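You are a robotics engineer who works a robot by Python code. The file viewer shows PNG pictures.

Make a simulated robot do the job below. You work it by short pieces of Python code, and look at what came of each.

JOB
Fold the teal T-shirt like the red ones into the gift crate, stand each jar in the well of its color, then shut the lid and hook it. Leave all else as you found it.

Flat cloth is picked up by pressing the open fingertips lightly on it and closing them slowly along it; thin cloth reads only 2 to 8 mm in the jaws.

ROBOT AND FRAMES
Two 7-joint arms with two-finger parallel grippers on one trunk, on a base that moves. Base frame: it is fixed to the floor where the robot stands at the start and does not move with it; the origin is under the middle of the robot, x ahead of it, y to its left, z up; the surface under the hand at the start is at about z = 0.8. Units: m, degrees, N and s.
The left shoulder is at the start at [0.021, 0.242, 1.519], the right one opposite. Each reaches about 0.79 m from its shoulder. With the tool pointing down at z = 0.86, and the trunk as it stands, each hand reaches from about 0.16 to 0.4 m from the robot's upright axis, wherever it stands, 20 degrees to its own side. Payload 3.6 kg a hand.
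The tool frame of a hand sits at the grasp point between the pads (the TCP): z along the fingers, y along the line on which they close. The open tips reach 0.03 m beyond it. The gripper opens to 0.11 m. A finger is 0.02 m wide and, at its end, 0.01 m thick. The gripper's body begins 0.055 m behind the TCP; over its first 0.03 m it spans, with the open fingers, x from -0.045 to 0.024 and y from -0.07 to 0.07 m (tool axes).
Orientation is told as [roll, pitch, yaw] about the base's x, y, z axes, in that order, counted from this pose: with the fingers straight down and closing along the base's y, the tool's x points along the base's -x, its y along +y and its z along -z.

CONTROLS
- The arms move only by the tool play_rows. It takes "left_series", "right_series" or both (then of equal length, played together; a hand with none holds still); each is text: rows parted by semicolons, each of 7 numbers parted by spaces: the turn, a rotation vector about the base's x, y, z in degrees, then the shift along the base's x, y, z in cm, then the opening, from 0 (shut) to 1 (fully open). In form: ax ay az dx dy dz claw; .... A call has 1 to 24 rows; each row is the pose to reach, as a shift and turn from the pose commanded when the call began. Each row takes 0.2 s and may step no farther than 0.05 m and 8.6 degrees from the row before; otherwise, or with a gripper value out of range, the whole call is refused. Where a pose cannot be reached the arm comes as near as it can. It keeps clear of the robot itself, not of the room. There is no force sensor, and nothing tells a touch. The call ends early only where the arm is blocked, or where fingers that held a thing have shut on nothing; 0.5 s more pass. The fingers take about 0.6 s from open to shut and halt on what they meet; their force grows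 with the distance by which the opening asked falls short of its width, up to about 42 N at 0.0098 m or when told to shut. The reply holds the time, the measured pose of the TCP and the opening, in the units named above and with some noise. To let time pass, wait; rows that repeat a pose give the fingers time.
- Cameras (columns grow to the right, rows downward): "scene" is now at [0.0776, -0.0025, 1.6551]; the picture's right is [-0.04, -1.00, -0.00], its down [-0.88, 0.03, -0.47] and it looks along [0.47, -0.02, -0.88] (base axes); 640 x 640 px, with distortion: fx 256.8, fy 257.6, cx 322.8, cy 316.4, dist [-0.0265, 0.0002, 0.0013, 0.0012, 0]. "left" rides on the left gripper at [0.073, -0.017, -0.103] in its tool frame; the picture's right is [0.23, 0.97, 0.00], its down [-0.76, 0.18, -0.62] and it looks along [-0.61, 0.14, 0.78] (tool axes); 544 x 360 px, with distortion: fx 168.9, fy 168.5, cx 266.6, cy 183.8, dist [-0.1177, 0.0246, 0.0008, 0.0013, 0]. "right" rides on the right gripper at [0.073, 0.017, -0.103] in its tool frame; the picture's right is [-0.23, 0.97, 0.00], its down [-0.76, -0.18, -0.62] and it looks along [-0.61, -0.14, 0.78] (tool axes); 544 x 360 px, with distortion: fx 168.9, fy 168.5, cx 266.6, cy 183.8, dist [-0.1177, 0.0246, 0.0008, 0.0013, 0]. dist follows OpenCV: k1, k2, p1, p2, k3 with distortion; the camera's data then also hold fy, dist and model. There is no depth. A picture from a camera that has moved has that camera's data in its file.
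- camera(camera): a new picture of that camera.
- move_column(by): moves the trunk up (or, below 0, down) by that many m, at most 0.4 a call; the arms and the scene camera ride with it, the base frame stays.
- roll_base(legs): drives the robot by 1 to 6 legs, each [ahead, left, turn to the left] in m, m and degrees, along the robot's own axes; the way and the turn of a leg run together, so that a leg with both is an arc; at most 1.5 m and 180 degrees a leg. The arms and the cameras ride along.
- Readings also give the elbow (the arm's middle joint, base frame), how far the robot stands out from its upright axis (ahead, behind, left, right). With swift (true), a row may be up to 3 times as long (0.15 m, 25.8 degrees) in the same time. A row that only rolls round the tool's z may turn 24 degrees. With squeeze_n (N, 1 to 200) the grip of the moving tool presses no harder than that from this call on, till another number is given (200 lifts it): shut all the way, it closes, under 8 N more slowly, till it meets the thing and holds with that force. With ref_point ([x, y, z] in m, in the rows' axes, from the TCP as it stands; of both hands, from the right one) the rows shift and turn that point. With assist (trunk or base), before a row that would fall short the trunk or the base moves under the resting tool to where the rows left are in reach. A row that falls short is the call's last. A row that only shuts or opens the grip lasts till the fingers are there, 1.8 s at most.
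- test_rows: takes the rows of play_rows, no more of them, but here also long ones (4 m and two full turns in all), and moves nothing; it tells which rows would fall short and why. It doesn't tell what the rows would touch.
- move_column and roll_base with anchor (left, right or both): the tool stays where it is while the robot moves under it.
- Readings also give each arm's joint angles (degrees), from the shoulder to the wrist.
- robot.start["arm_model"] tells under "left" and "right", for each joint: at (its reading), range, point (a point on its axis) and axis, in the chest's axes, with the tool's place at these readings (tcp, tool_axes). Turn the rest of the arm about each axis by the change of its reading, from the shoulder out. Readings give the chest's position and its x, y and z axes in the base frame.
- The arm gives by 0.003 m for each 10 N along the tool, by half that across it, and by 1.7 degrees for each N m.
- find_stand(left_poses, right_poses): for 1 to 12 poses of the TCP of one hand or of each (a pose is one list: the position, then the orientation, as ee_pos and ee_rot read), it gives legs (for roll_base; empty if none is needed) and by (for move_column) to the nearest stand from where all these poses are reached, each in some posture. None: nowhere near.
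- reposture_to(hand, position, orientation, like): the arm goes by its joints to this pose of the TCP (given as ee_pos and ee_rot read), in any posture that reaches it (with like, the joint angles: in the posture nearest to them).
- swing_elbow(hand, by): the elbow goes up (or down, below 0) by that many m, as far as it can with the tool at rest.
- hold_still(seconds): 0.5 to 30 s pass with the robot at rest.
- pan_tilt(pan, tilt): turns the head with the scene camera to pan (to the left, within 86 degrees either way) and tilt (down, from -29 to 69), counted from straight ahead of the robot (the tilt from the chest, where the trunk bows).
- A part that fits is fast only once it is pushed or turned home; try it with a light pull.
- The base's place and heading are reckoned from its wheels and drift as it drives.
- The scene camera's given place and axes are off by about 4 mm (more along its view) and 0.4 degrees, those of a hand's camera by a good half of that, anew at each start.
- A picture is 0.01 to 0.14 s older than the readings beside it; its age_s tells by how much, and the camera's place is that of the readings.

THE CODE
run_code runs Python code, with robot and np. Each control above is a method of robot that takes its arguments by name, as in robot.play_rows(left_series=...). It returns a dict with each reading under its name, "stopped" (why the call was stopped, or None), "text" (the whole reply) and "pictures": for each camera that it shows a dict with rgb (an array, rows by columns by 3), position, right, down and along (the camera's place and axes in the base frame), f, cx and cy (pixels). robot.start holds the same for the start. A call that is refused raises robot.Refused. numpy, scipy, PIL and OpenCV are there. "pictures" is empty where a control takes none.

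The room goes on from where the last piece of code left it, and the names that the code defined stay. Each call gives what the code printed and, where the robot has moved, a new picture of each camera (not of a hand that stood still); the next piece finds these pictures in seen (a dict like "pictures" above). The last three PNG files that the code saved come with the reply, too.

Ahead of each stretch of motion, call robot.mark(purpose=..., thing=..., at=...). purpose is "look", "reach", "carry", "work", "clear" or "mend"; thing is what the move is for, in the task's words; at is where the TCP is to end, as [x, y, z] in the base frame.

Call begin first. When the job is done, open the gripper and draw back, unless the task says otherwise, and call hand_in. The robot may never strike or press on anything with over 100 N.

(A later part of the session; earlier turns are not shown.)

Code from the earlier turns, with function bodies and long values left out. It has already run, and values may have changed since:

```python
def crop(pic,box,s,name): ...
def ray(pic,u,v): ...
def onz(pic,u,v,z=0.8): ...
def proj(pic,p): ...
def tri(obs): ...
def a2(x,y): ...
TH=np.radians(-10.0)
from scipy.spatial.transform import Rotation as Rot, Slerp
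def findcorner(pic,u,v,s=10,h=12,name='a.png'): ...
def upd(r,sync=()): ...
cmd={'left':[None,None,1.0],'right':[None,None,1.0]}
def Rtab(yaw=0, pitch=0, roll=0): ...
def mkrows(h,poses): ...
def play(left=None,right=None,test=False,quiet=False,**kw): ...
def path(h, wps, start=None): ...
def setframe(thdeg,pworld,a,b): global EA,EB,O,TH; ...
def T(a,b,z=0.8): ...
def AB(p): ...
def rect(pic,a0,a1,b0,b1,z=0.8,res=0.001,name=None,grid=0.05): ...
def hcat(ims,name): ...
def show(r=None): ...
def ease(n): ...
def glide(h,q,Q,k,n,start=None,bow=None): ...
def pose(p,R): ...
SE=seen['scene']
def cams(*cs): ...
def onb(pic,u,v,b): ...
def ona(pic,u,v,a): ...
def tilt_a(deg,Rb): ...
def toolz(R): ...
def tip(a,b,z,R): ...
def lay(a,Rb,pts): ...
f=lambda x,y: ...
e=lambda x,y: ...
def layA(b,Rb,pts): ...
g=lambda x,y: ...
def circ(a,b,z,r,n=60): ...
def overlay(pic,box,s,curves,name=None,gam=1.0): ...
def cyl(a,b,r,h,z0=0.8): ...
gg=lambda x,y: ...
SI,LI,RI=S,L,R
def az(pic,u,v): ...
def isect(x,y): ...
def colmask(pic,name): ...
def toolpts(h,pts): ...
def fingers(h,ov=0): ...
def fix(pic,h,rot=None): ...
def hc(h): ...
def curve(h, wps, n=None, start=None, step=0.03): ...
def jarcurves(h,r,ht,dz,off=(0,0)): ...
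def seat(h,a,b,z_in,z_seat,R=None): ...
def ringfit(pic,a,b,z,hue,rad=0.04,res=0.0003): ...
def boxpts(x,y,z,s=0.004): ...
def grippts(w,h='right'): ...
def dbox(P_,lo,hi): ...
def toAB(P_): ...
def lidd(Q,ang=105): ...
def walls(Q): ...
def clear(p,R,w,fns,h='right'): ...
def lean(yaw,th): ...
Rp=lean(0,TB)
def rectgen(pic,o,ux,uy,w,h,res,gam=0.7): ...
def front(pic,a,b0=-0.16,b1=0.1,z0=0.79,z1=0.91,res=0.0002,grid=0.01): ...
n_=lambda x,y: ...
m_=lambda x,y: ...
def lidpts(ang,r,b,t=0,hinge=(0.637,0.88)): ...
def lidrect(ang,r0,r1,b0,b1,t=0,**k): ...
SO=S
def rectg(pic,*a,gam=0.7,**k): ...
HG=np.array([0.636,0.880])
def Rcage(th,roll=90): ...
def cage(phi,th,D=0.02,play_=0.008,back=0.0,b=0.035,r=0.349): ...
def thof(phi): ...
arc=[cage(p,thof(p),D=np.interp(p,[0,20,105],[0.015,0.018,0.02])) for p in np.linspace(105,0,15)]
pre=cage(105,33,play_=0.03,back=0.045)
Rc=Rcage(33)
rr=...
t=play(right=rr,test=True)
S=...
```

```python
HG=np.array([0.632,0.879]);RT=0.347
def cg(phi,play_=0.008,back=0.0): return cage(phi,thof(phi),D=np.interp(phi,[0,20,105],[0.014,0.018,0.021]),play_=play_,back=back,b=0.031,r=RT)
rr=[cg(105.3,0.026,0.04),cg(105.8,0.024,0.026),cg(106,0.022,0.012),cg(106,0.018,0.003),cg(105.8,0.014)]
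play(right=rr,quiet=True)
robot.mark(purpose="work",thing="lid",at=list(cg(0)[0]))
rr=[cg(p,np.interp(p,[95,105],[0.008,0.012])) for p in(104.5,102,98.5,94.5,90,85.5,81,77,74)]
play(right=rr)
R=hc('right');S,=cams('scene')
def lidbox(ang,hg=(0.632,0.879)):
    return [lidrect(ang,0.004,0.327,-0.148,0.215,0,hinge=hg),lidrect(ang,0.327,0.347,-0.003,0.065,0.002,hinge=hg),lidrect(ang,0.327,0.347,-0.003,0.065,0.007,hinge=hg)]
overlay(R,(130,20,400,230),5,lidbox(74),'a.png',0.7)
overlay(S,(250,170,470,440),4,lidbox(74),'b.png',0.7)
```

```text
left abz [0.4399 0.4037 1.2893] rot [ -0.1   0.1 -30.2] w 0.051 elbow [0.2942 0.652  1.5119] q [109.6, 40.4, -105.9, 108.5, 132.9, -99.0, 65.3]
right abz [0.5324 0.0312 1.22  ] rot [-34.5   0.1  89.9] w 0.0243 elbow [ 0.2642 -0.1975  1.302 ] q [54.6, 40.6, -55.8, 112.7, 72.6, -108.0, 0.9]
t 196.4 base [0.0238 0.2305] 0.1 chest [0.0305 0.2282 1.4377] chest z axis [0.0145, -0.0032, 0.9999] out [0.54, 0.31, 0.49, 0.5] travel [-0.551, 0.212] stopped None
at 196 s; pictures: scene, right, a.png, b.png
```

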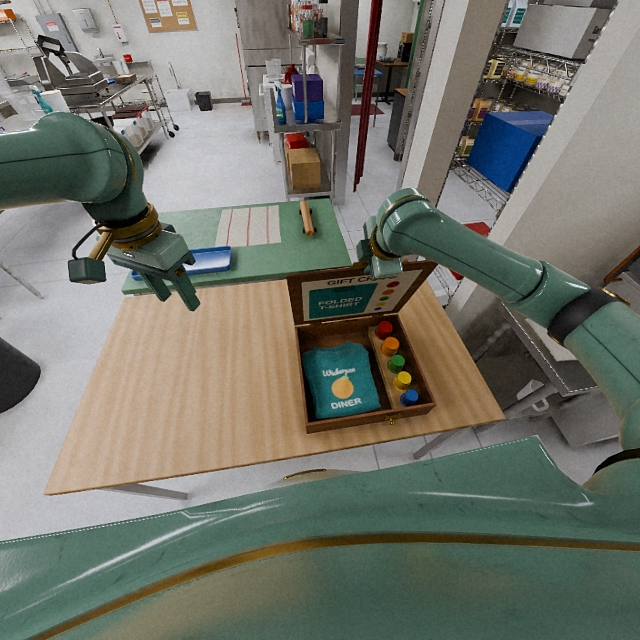

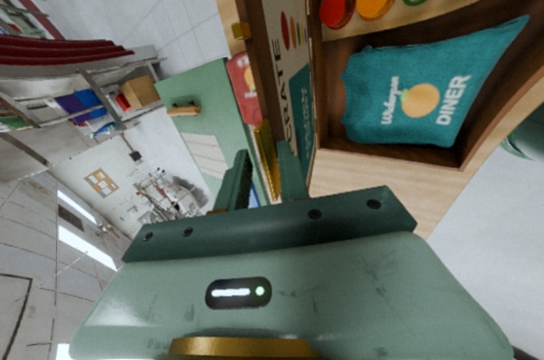

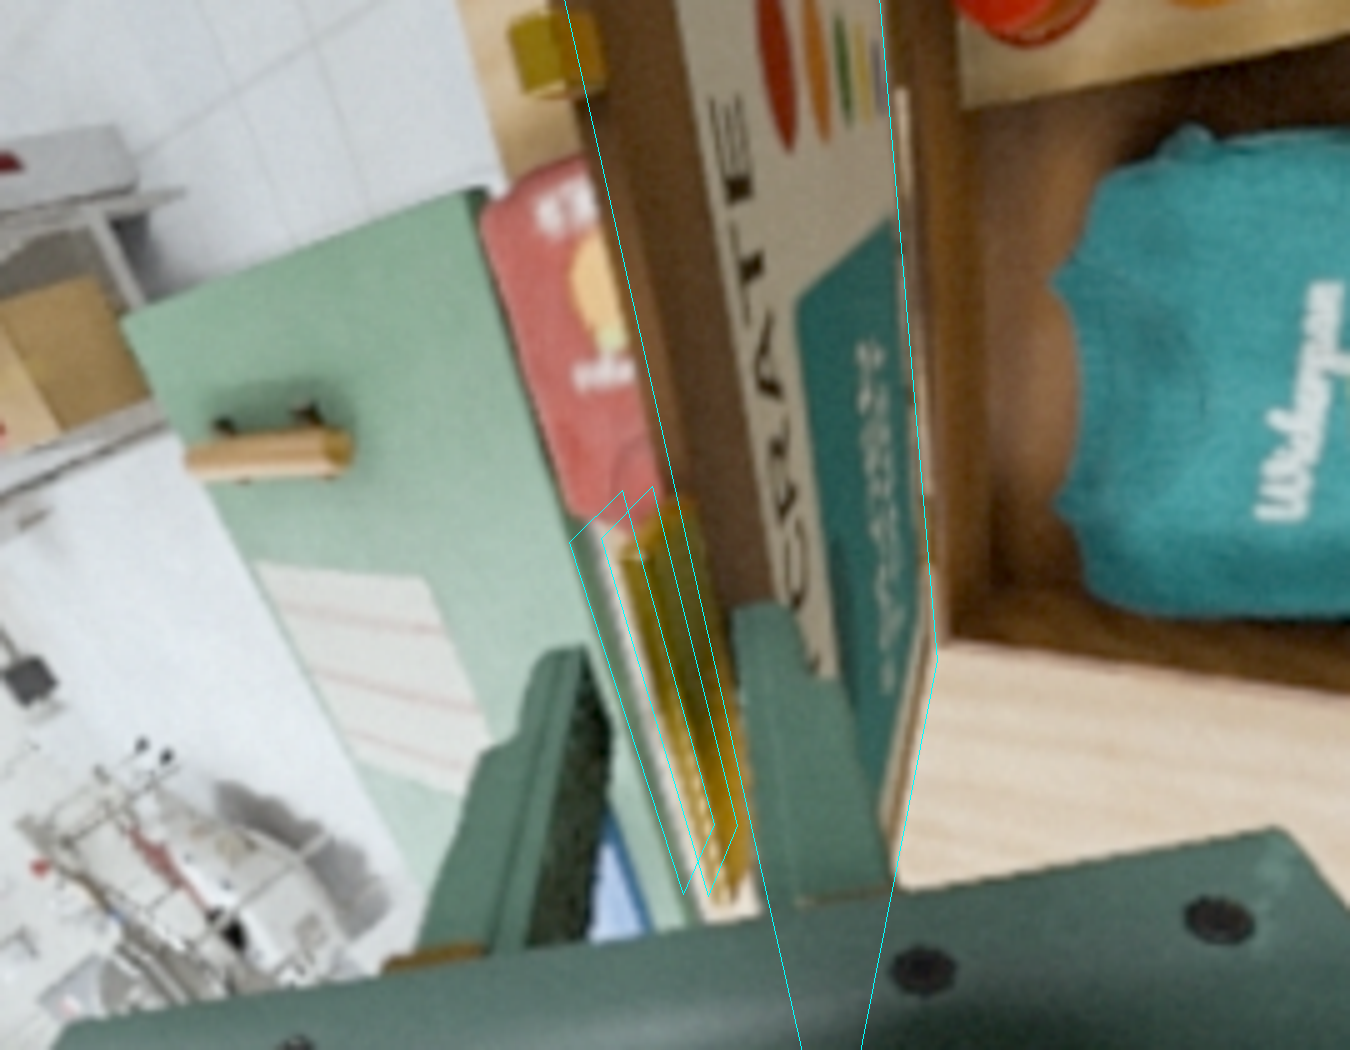

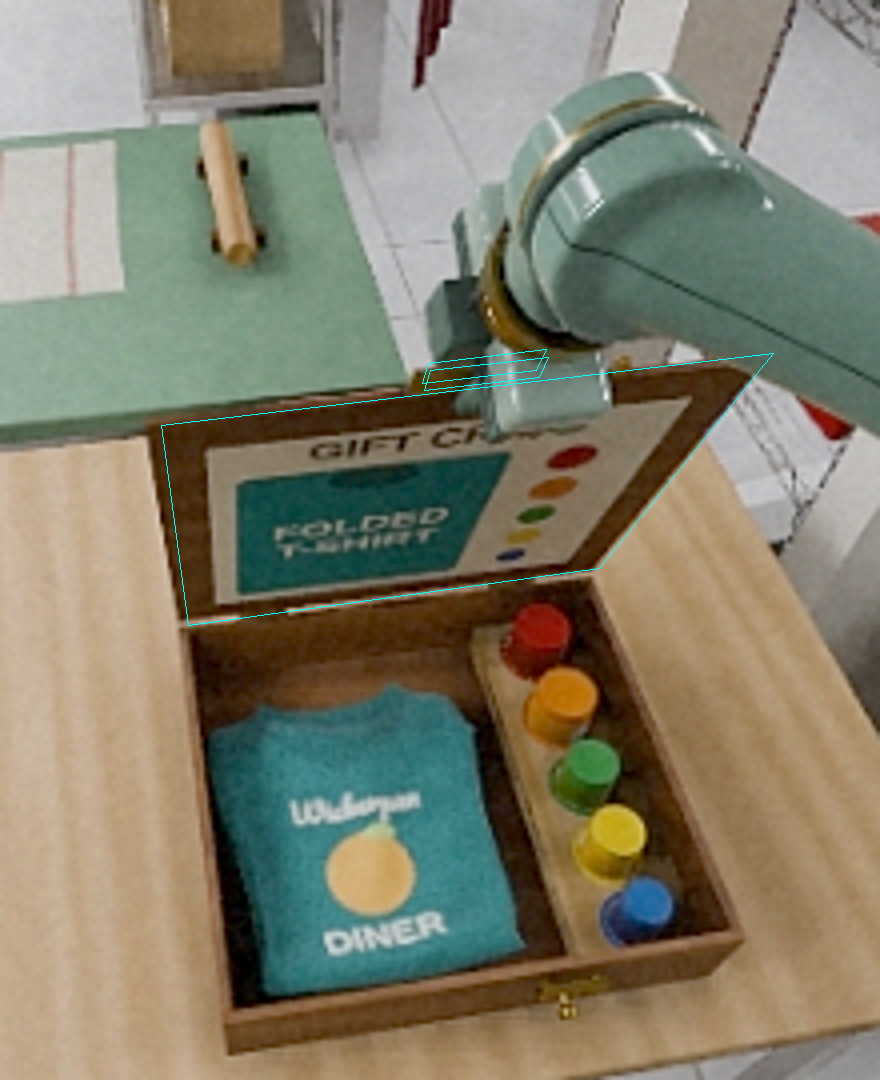

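```python
rr=[cg(p) for p in 74+(8-74)*ease(15)]
t=play(right=rr+[cg(0)],test=True)
play(right=rr)
R=hc('right');S,=cams('scene')
overlay(R,(130,0,400,230),5,lidbox(8)+fingers('right'),'a.png',0.7)
overlay(S,(270,270,490,480),4,lidbox(8),'b.png',0.7)
```

```text
every row is in reach
left abz [0.4398 0.4034 1.2896] rot [  0.    0.1 -30.2] w 0.051 elbow [0.2943 0.6512 1.512 ] q [109.6, 40.4, -105.9, 108.6, 132.8, -99.0, 65.3]
right abz [0.2804 0.0318 0.9444] rot [-51.8   0.1  89.8] w 0.0279 elbow [ 0.0954 -0.2175  1.204 ] q [11.4, 45.9, -88.1, 111.4, -18.5, -84.1, 39.8]
t 199.8 base [0.0238 0.2305] 0.1 chest [0.0307 0.2283 1.438 ] chest z axis [0.0144, -0.0033, 0.9999] out [0.47, 0.31, 0.49, 0.51] travel [-0.551, 0.212] stopped None
at 200 s; pictures: scene, right, a.png, b.png
```

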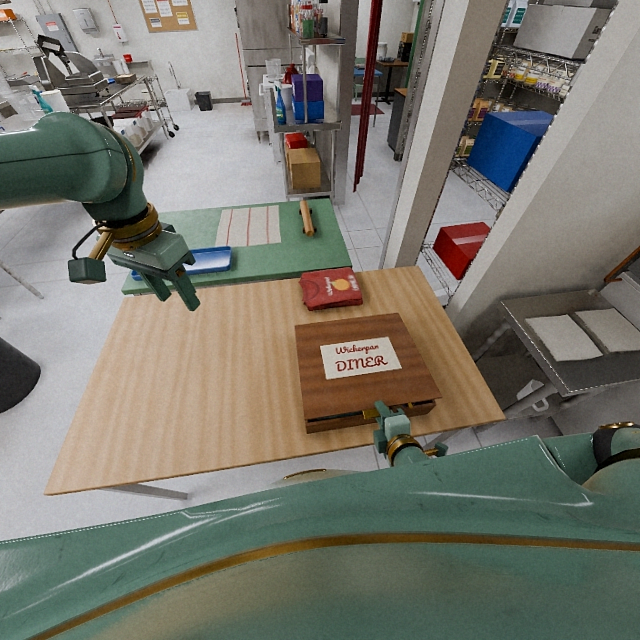

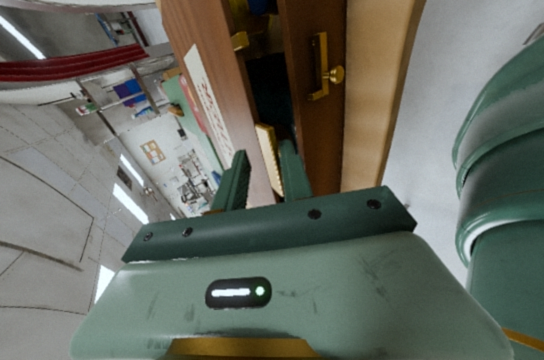

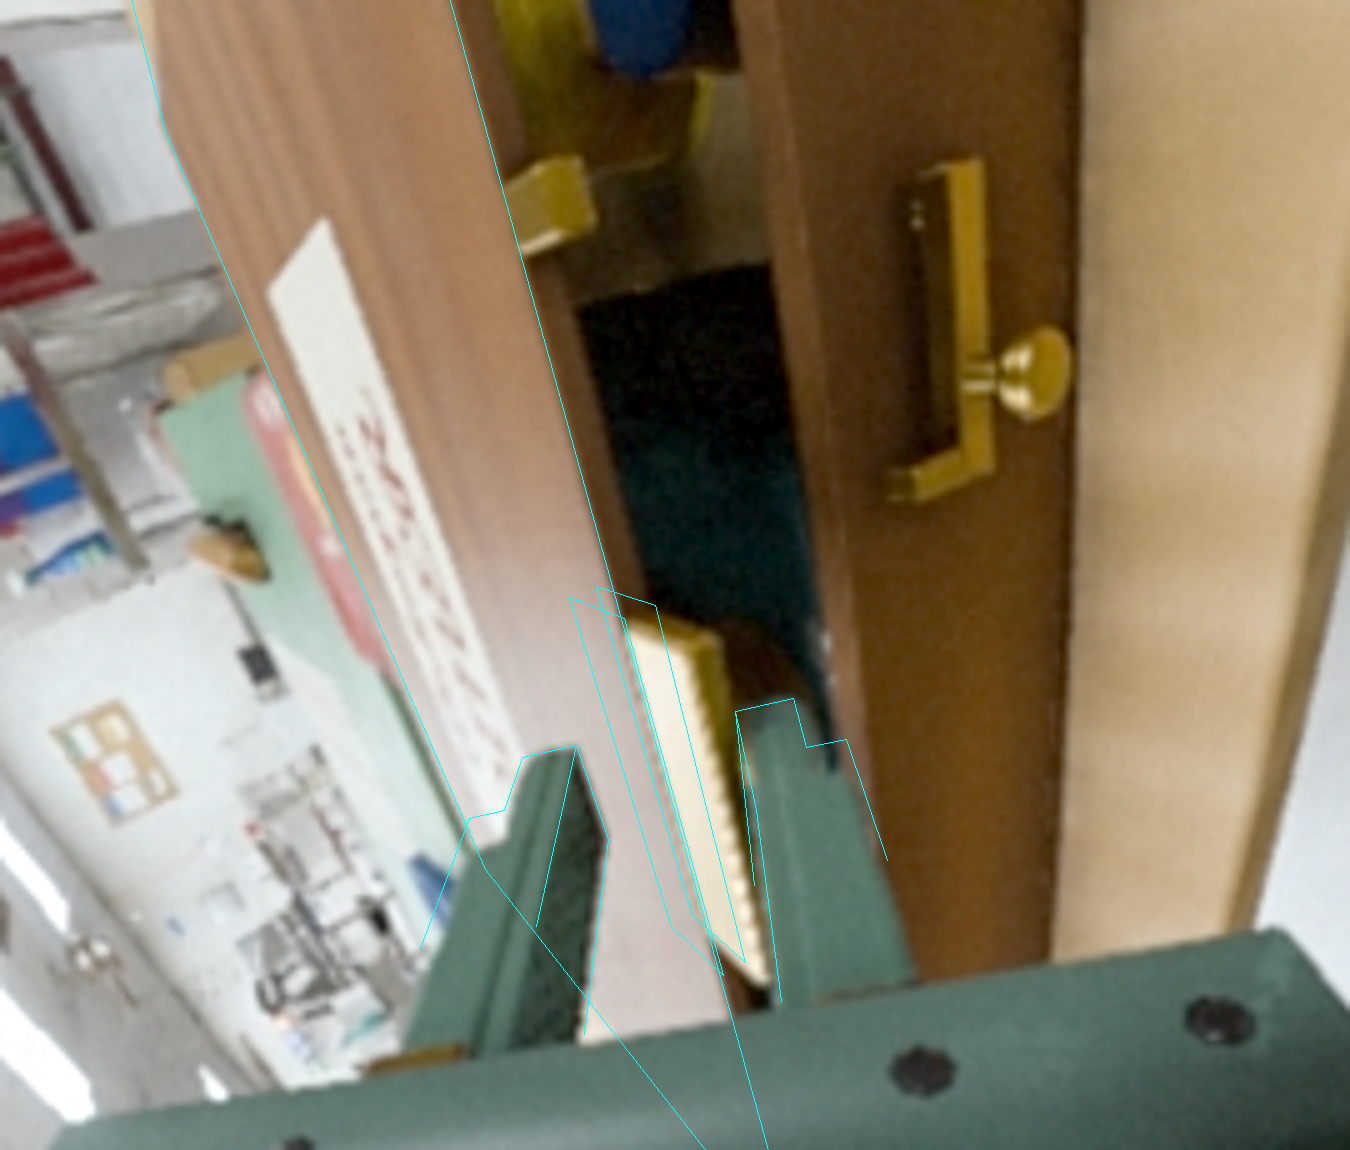

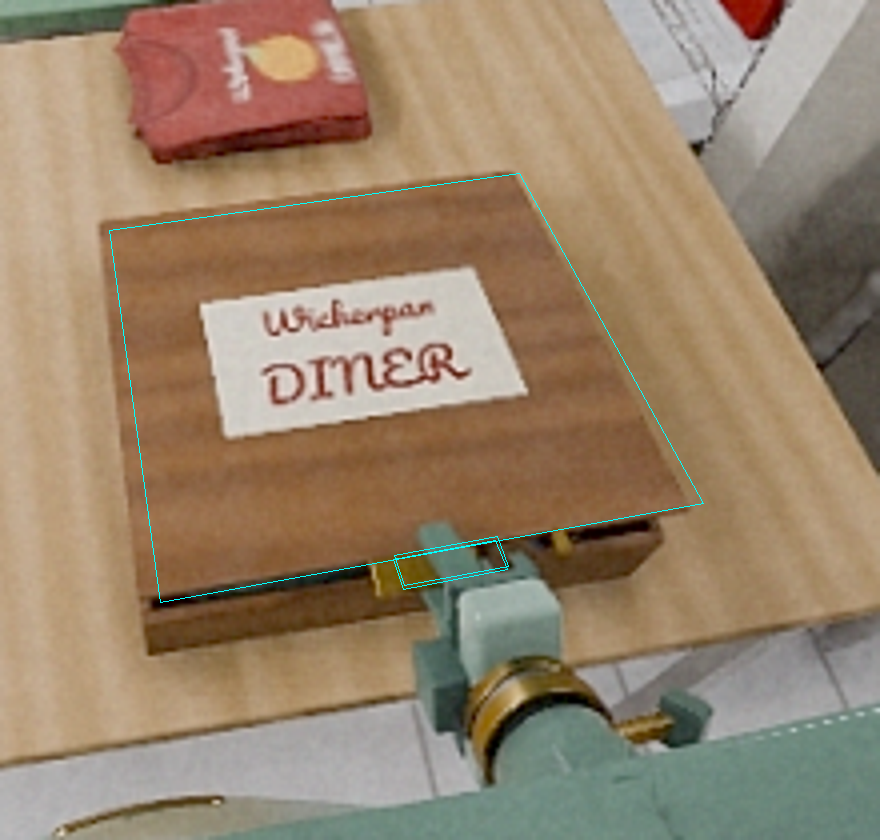

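```python
RP=R
rr=[cg(p) for p in(6.5,4.5,2.8,1.5,0.6,0.2)]
play(right=rr,quiet=True)
RQ=hc('right')
robot.mark(purpose="clear",thing="lid",at=list(T(0.25,0.031,0.91)))
p0,R0c,g0=cmd['right']
PV=np.array([-0.043,0.8475]);KN=np.array([0.2847,-0.013,0.8485])
def hookpose(psi,th=62,depth=0.008,w=0.02,back=0.0):
    r=np.hypot(KN[1]-PV[0],KN[2]-PV[1]);x=np.radians(psi)+np.arctan2(KN[2]-PV[1],KN[1]-PV[0])
    R_=Rcage(th,90-min(psi,95));k=T(KN[0],PV[0]+r*np.cos(x),PV[1]+r*np.sin(x))
    return (k-(0.03-depth+back)*toolz(R_),R_,w/0.11)
out=[(p0-0.03*toolz(R0c),R0c,g0),hookpose(0,back=0.035,w=0.028),hookpose(0)]+[hookpose(x) for x in(30,60,90,100)]
t=play(right=out,test=True)
overlay(RQ,(190,0,420,200),6,[],'a.png',0.7)
```

```text
every row is in reach
at 201 s; pictures: scene, right, a.png
```

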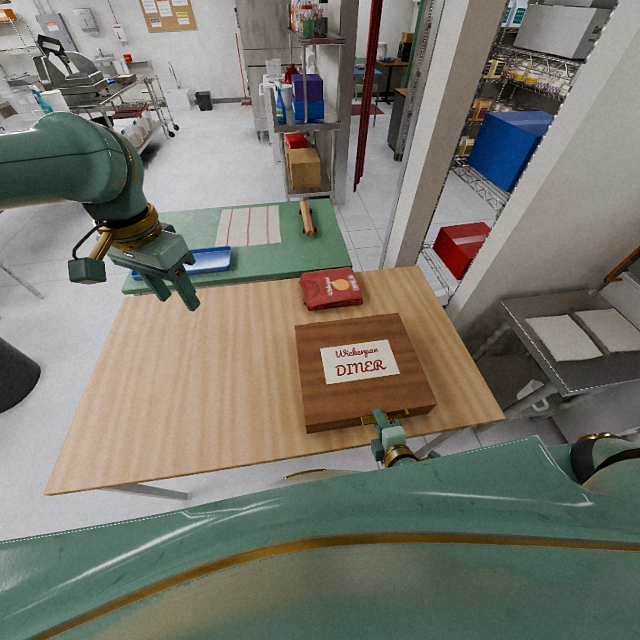

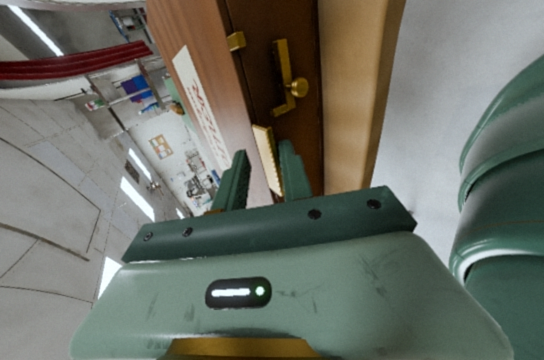

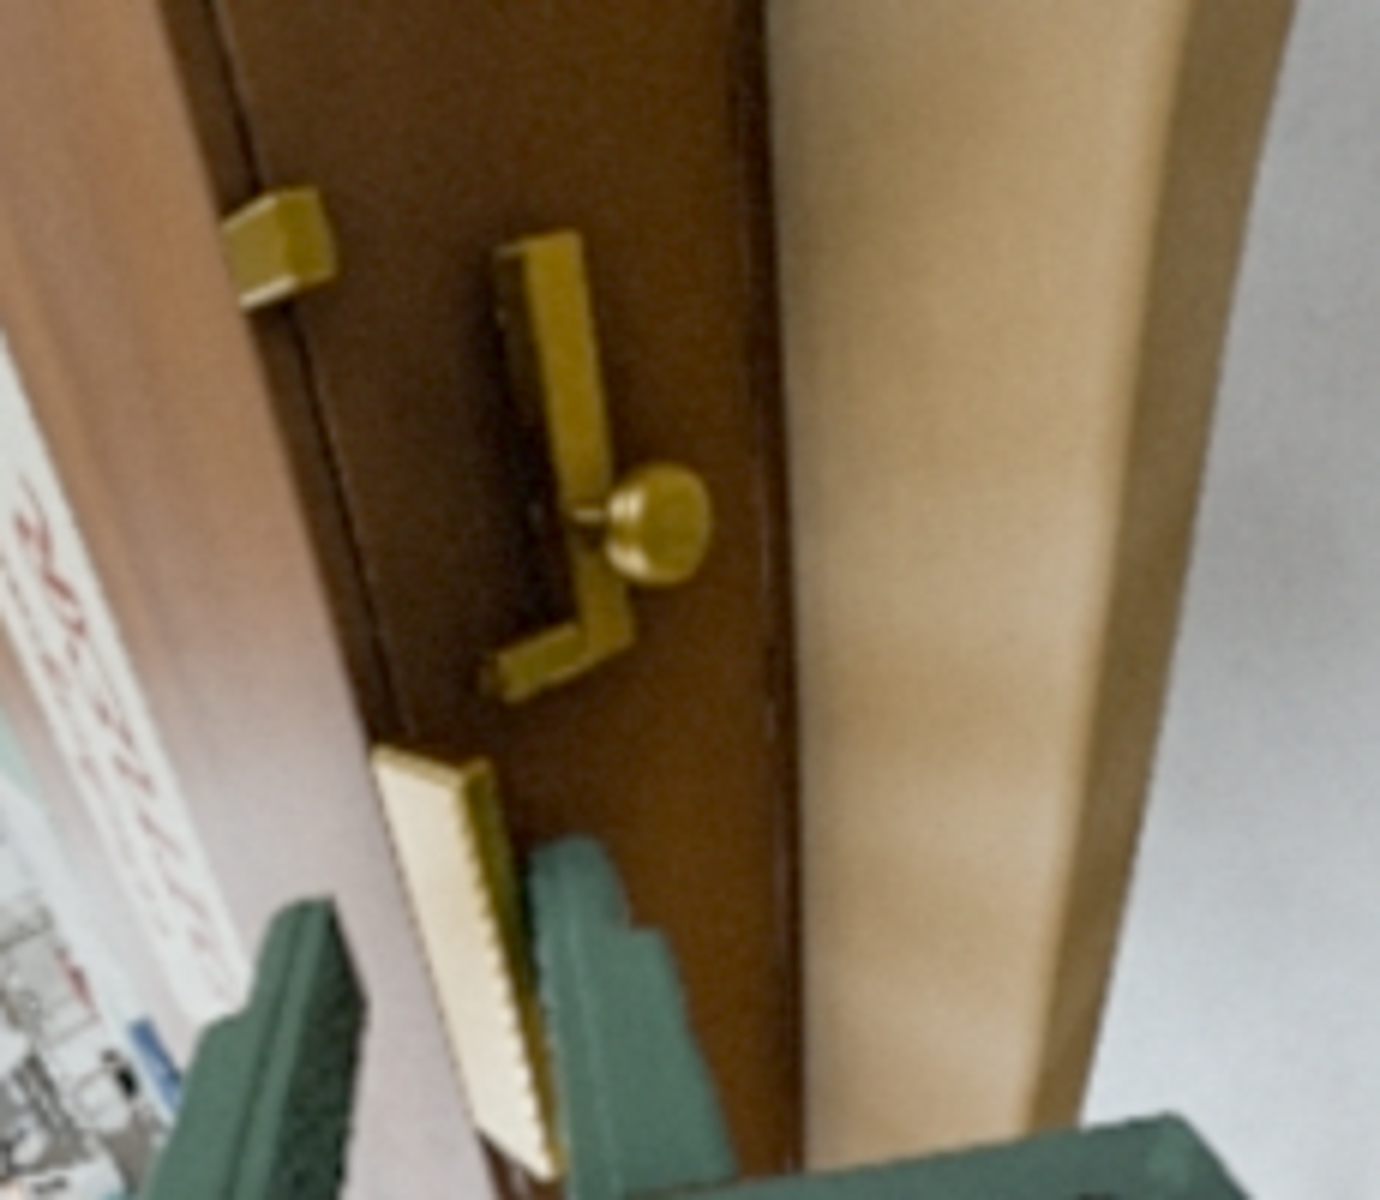

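```python
p_=lambda x,y:(130+x/5-.5,y/5-.5);q_=lambda x,y:(190+x/6-.5,y/6-.5)
for k,a_,b_ in(('knob',(1037,372),(660,524)),('bar R top',(947,165),(524,240)),('bar R bot',(981,159),(579,231)),('bar L bot',(996,470),(634,641)),('head L',(917,503),(513,703))):
    p,e_=tri([(RP,*p_(*a_)),(RQ,*q_(*b_))]);print(k,AB(p),np.round(e_,4))
show()
hcat([front(RQ,0.298,-0.08,0.02,0.82,0.90,0.00015),front(RQ,0.291,-0.08,0.02,0.82,0.90,0.00015)],'a.png')
```

```text
knob [ 0.281  -0.0156  0.8481] [0. 0.]
bar R top [ 0.2947 -0.0483  0.8505] [0. 0.]
bar R bot [ 0.2933 -0.0482  0.8433] [0.0001 0.0001]
bar L bot [0.293  0.0014 0.8442] [0.0005 0.0005]
head L [0.2956 0.0026 0.8646] [0.0002 0.0002]
left abz [0.4399 0.4036 1.2895] rot [  0.    0.1 -30.2] w 0.051 elbow [0.2943 0.6512 1.512 ] q [109.6, 40.4, -106.0, 108.6, 132.8, -99.0, 65.3]
right abz [0.2756 0.0319 0.8992] rot [-54.9   0.1  90.1] w 0.0279 elbow [ 0.0896 -0.1954  1.1861] q [9.5, 40.8, -89.4, 98.2, -28.1, -80.1, 47.1]
t 201.3 base [0.0239 0.2305] 0.1 chest [0.0308 0.2284 1.438 ] chest z axis [0.0146, -0.0032, 0.9999] out [0.47, 0.31, 0.49, 0.49] travel [-0.551, 0.212] stopped None
at 201 s; pictures: a.png
```

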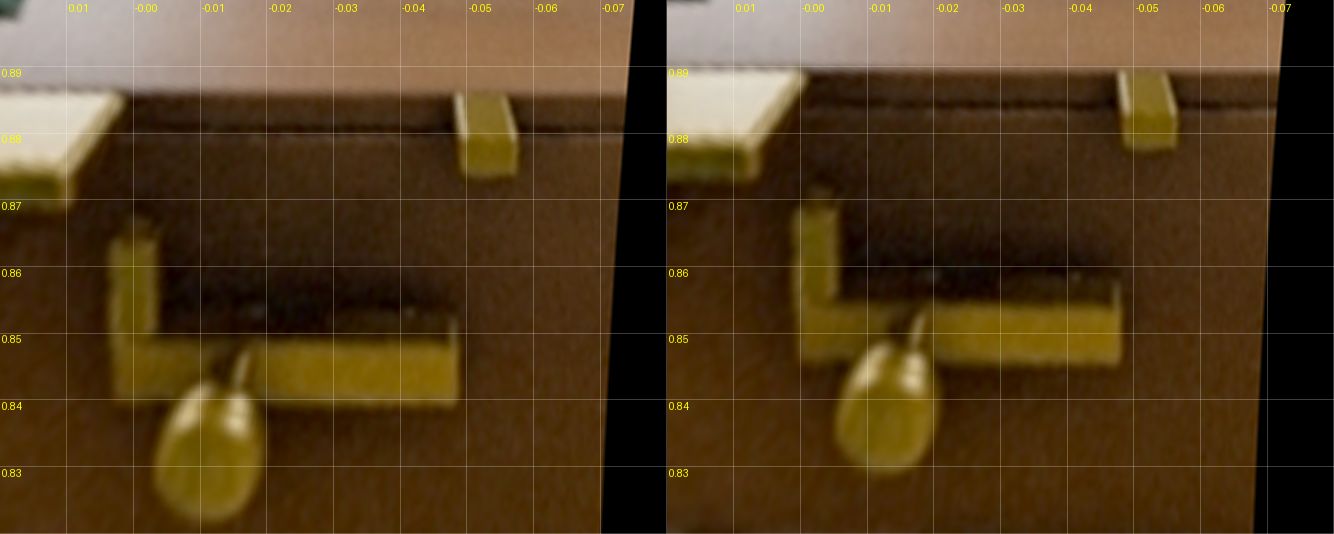

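```python
PV=np.array([-0.0435,0.8475]);KN=np.array([0.281,-0.0156,0.848])
def push(psi,th=62,depth=0.008,gap=0.0,back=0.0):
    r=np.hypot(KN[1]-PV[0],KN[2]-PV[1]);x=np.radians(min(psi,90))
    R_=Rcage(th,90-min(psi,90));k=T(KN[0],PV[0]+r*np.cos(x),PV[1]+r*np.sin(x))
    over=r*np.radians(max(0,psi-90))
    return (k-(0.03-depth+back)*toolz(R_)+R_.apply([0,1.,0])*(0.017+gap-over),R_,0.0)
p0,R0c,g0=cmd['right']
robot.mark(purpose="reach",thing="hook",at=list(push(0)[0]))
w1=AB(p0-0.028*toolz(R0c));w2=AB(p0-0.04*toolz(R0c))+[0,-0.02,-0.018];w3=push(0,gap=0.005,back=0.03);w4=push(0,gap=0.004)
rr=curve('right',[(*w1,None,g0),(*w2,Rcage(58),0.12),(*AB(w3[0]),w3[1],0.0),(*AB(w4[0]),w4[1],0.0)],n=12)
for x in rr: print(AB(x[0]+0.03*toolz(x[1])),round(x[2],2))
t=play(right=rr+[push(x) for x in(20,45,70,90,100)],test=True)
if 'every row' in t['text']:
    play(right=rr)
    R=hc('right');RS=R
    kn=lambda psi:T(KN[0],PV[0]+0.028*np.cos(np.radians(psi)),PV[1]+0.028*np.sin(np.radians(psi)))
    overlay(R,(160,40,360,220),6,fingers('right')+[np.array([kn(x) for x in range(0,91,5)])],'a.png',0.7)
```

```text
[0.2922 0.0325 0.8884] 0.26
[0.284  0.0324 0.8948] 0.26
[0.2758 0.0308 0.8973] 0.26
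[0.2705 0.0205 0.8932] 0.18
[0.2662 0.0088 0.8853] 0.11
[0.2606 0.0006 0.8737] 0.08
[ 0.2553 -0.0064  0.8597] 0.05
[ 0.2518 -0.012   0.8468] 0.02
[ 0.2513 -0.0158  0.8378] 0.0
[ 0.258  -0.0171  0.8318] 0.0
[ 0.2688 -0.0165  0.8277] 0.0
[ 0.2782 -0.0156  0.8252] 0.0
every row is in reach
left abz [0.44   0.4036 1.2895] rot [  0.    0.1 -30.2] w 0.051 elbow [0.2943 0.6512 1.512 ] q [109.6, 40.4, -105.9, 108.6, 132.9, -99.0, 65.3]
right abz [ 0.2521 -0.0152  0.8397] rot [-62.1   0.2  90.1] w 0.0 elbow [ 0.0717 -0.1746  1.1699] q [5.3, 36.3, -91.3, 75.6, -45.5, -79.0, 68.6]
t 204.1 base [0.0238 0.2305] 0.1 chest [0.0308 0.2284 1.4377] chest z axis [0.0147, -0.0032, 0.9999] out [0.47, 0.31, 0.49, 0.47] travel [-0.551, 0.212] stopped None
at 204 s; pictures: scene, right, a.png
```

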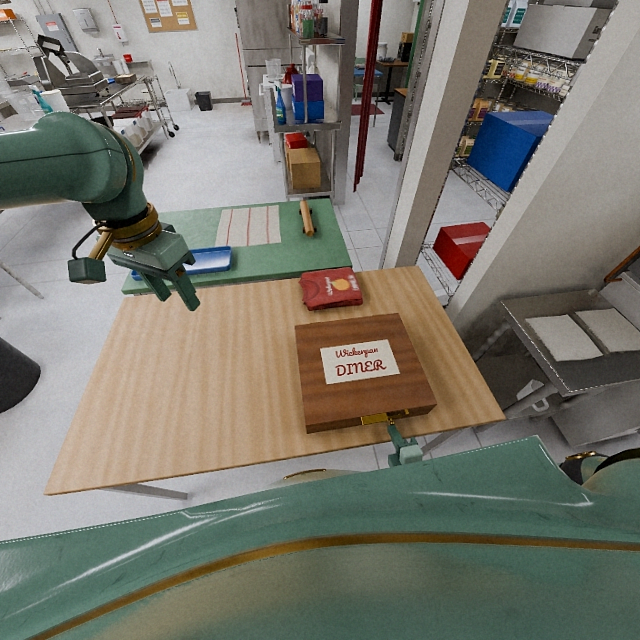

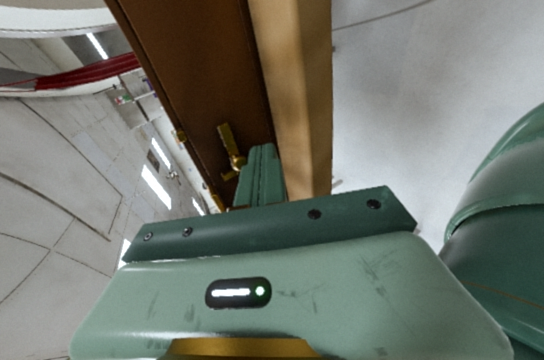

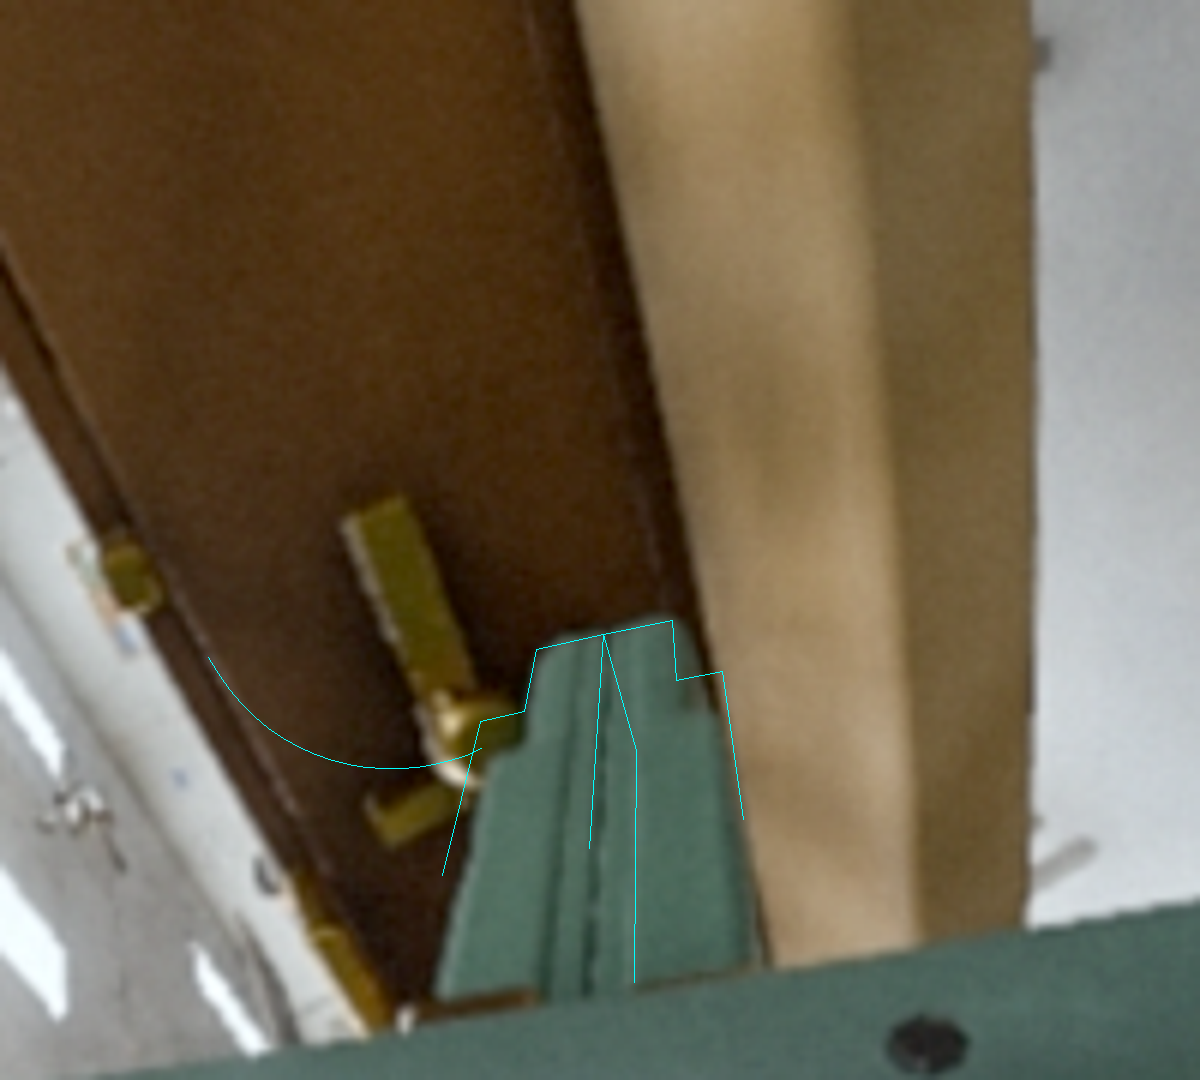

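```python
robot.mark(purpose="work",thing="hook",at=list(push(90)[0]))
rr=[push(0,gap=0.001)]+[push(x) for x in(6,13,20,27,34,41,46)]
play(right=rr);print('aim',AB(rr[-1][0]))
R=hc('right');S,=cams('scene')
overlay(R,(160,40,360,220),6,[np.array([kn(x) for x in range(0,91,5)]),np.array([T(0.302,b,0.879) for b in np.linspace(-0.148,0.215,30)])],'a.png',0.7)
front(R,0.294,-0.08,0.02,0.82,0.90,0.00012).save('b.png')
```

```text
left abz [0.4394 0.4037 1.2896] rot [  0.    0.1 -30.2] w 0.051 elbow [0.2943 0.6512 1.512 ] q [109.6, 40.4, -105.9, 108.5, 132.9, -99.0, 65.3]
right abz [ 0.255  -0.0105  0.8673] rot [-52.  -39.5  63.7] w 0.0 elbow [ 0.052  -0.1924  1.1801] q [0.3, 40.2, -82.4, 85.3, -48.1, -75.0, 105.8]
t 206.0 base [0.0238 0.2306] 0.1 chest [0.0302 0.2286 1.4375] chest z axis [0.0143, -0.003, 0.9999] out [0.47, 0.31, 0.49, 0.49] travel [-0.551, 0.212] stopped None
aim [ 0.256  -0.0119  0.8675]
at 206 s; pictures: scene, right, a.png, b.png
```

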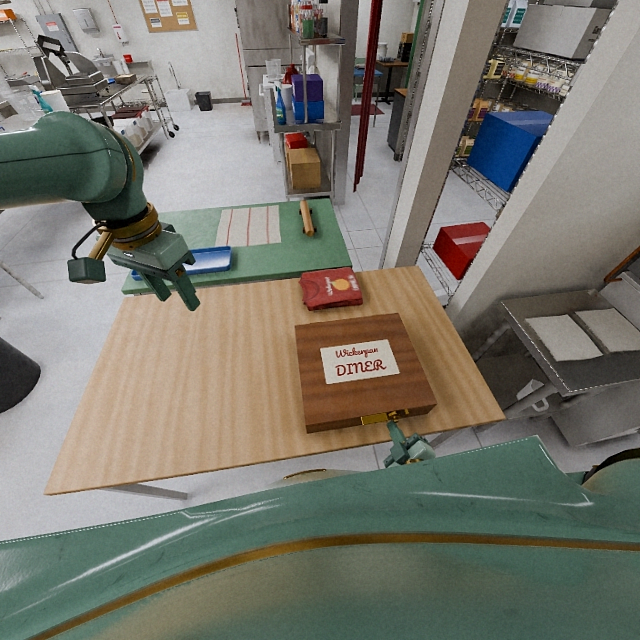

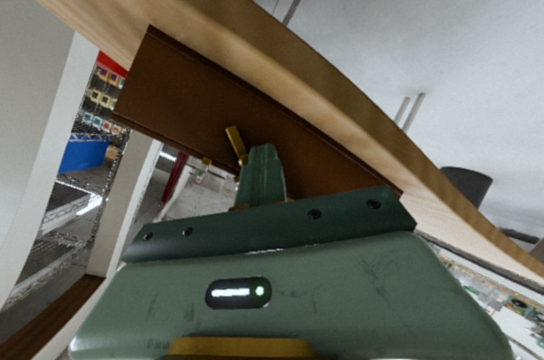

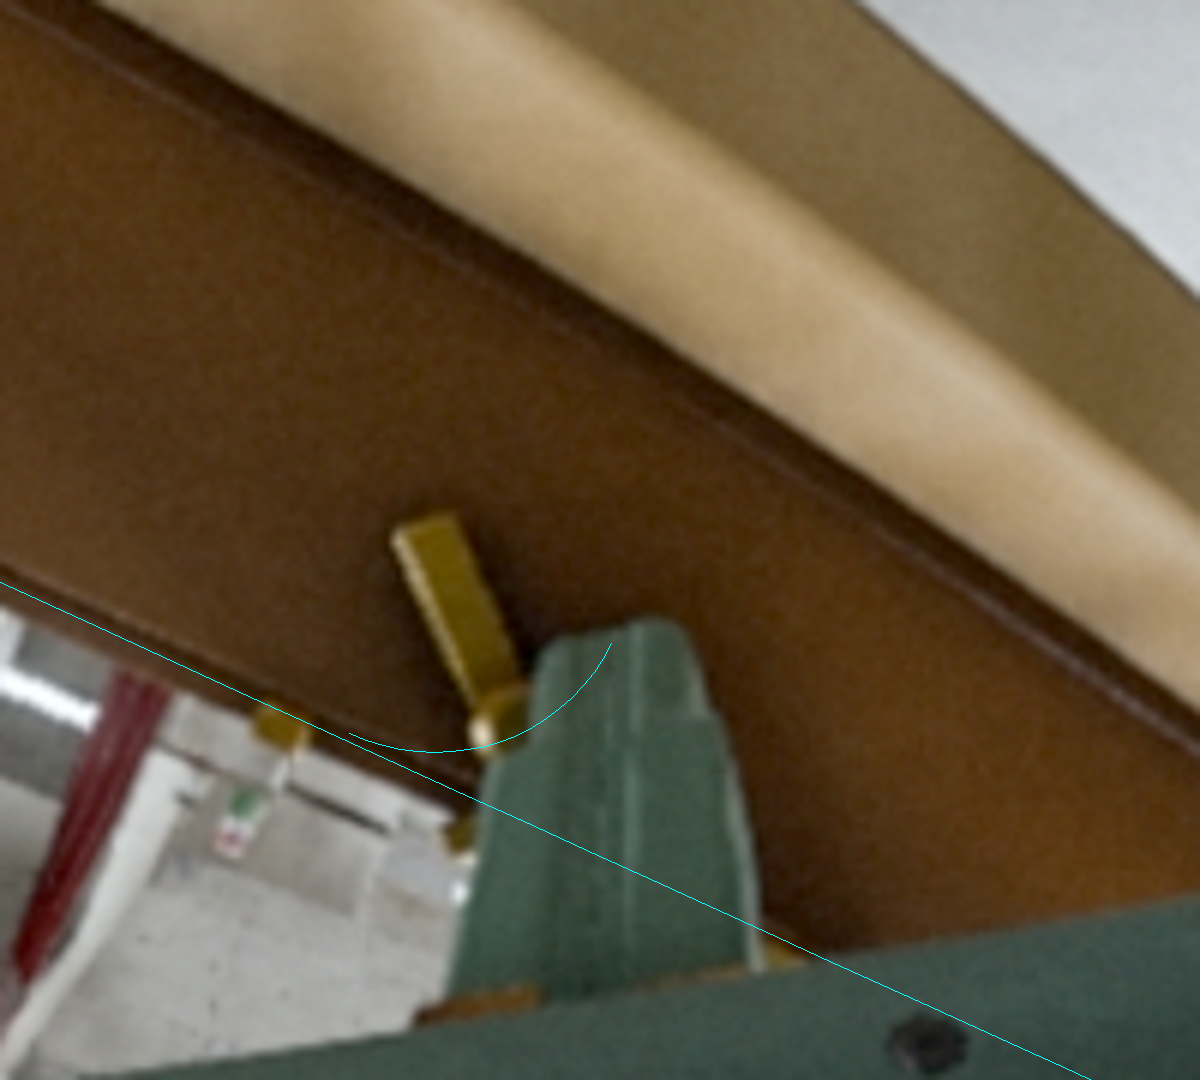

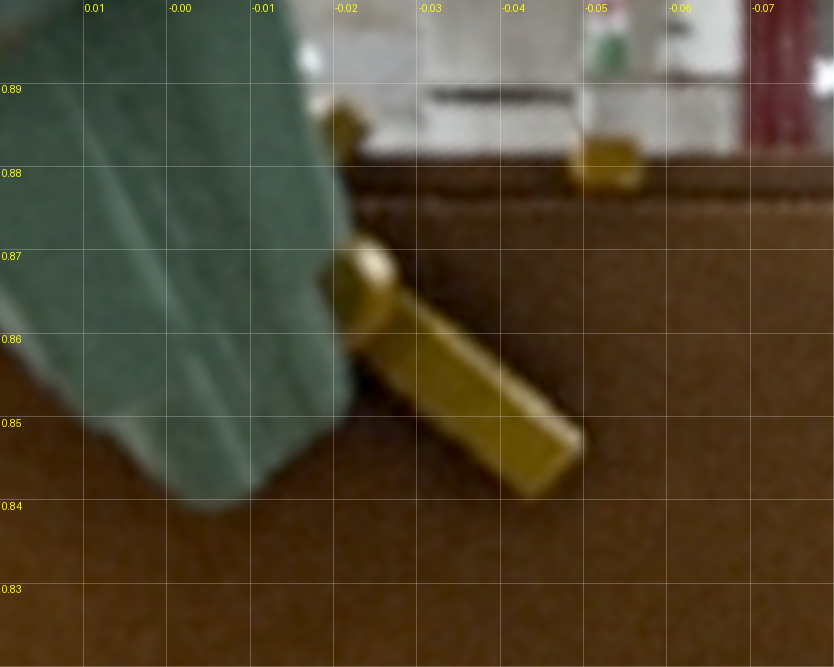

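```python
rr=[push(x) for x in(52,59,66,73,80,86,90,94,96)]
play(right=rr);print('aim',AB(rr[-1][0]))
R=hc('right');S,=cams('scene')
overlay(R,(160,40,360,220),6,[np.array([kn(x) for x in range(0,91,5)])],'a.png',0.7)
front(R,0.294,-0.08,0.02,0.82,0.90,0.00012).save('b.png')
```

```text
left abz [0.4393 0.4044 1.2894] rot [ -0.1   0.1 -30.2] w 0.051 elbow [0.2943 0.6512 1.512 ] q [109.5, 40.4, -106.0, 108.6, 132.8, -98.9, 65.3]
right abz [ 0.2611 -0.0265  0.8867] rot [  0.7 -62.   -0.8] w 0.0 elbow [ 0.0385 -0.2098  1.194 ] q [-3.9, 43.9, -75.3, 90.5, -50.9, -71.0, 146.1]
t 207.9 base [0.0239 0.2305] 0.1 chest [0.0296 0.2292 1.4379] chest z axis [0.0142, -0.0025, 0.9999] out [0.47, 0.31, 0.49, 0.51] travel [-0.551, 0.212] stopped None
aim [ 0.2616 -0.0294  0.8857]
at 208 s; pictures: scene, right, a.png, b.png
```

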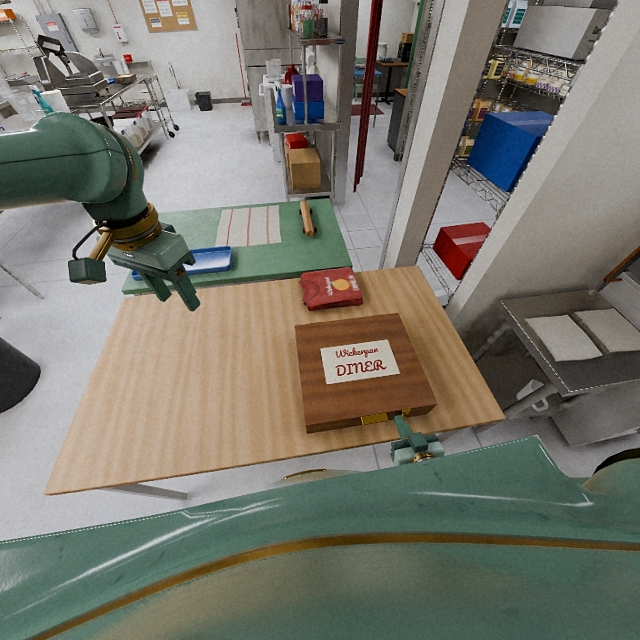

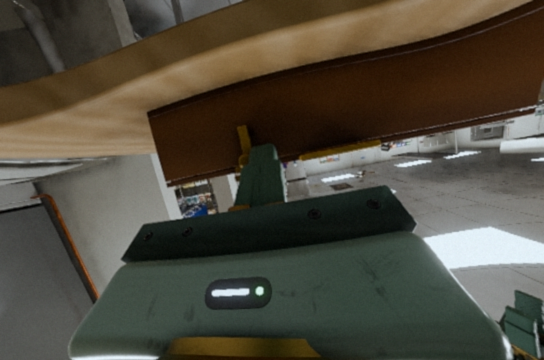

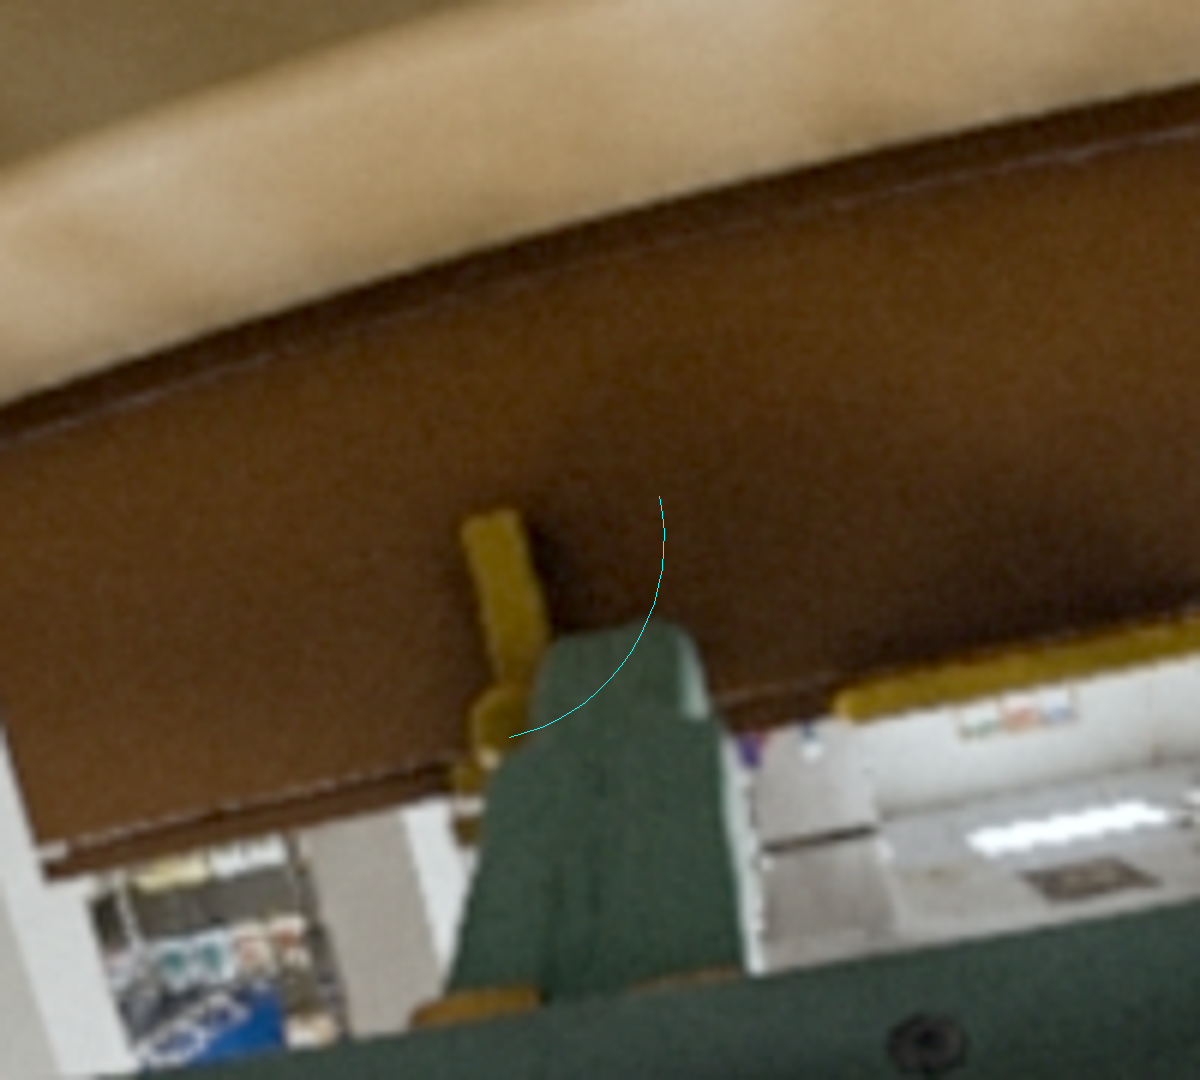

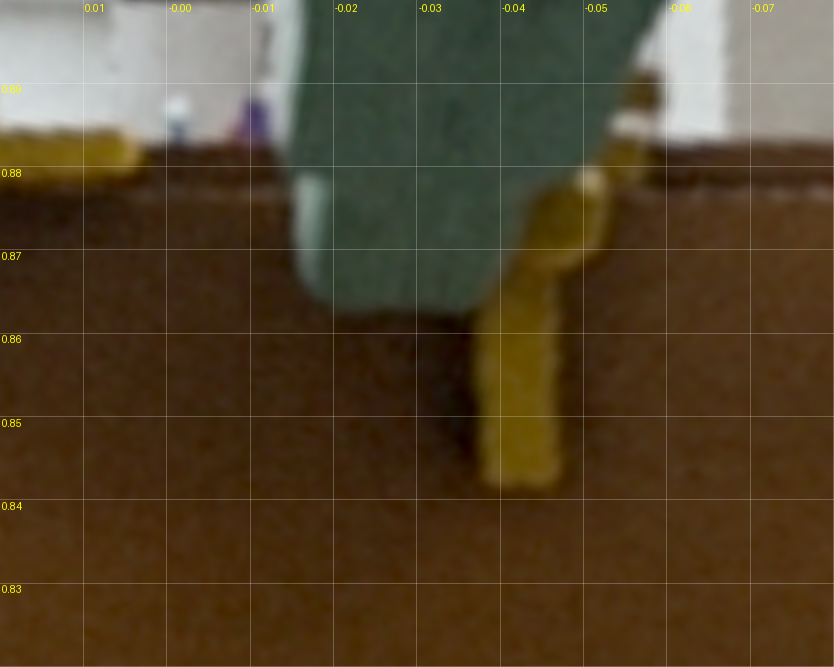

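```python
Rbefore=R
rr=[push(x) for x in(99,102)]
play(right=rr);print('aim',AB(rr[-1][0]))
R=hc('right');S,=cams('scene')
hcat([front(Rbefore,0.294,-0.15,0.0,0.82,0.90,0.0002),front(R,0.294,-0.15,0.0,0.82,0.90,0.0002)],'b.png')
crop(S,(360,390,450,440),12,'a.png')
```

```text
left abz [0.4395 0.4049 1.2893] rot [ -0.1   0.1 -30.2] w 0.051 elbow [0.2941 0.652  1.5119] q [109.5, 40.4, -106.0, 108.6, 132.8, -98.9, 65.3]
right abz [ 0.2611 -0.0278  0.8868] rot [  1.1 -62.   -0.9] w 0.0 elbow [ 0.0387 -0.2107  1.1949] q [-3.9, 44.2, -75.4, 90.5, -51.3, -70.7, 146.5]
t 208.6 base [0.0239 0.2306] 0.1 chest [0.03   0.2297 1.4379] chest z axis [0.0145, -0.0022, 0.9999] out [0.47, 0.31, 0.49, 0.51] travel [-0.551, 0.212] stopped None
aim [ 0.2616 -0.0323  0.8857]
at 209 s; pictures: scene, b.png, a.png
```

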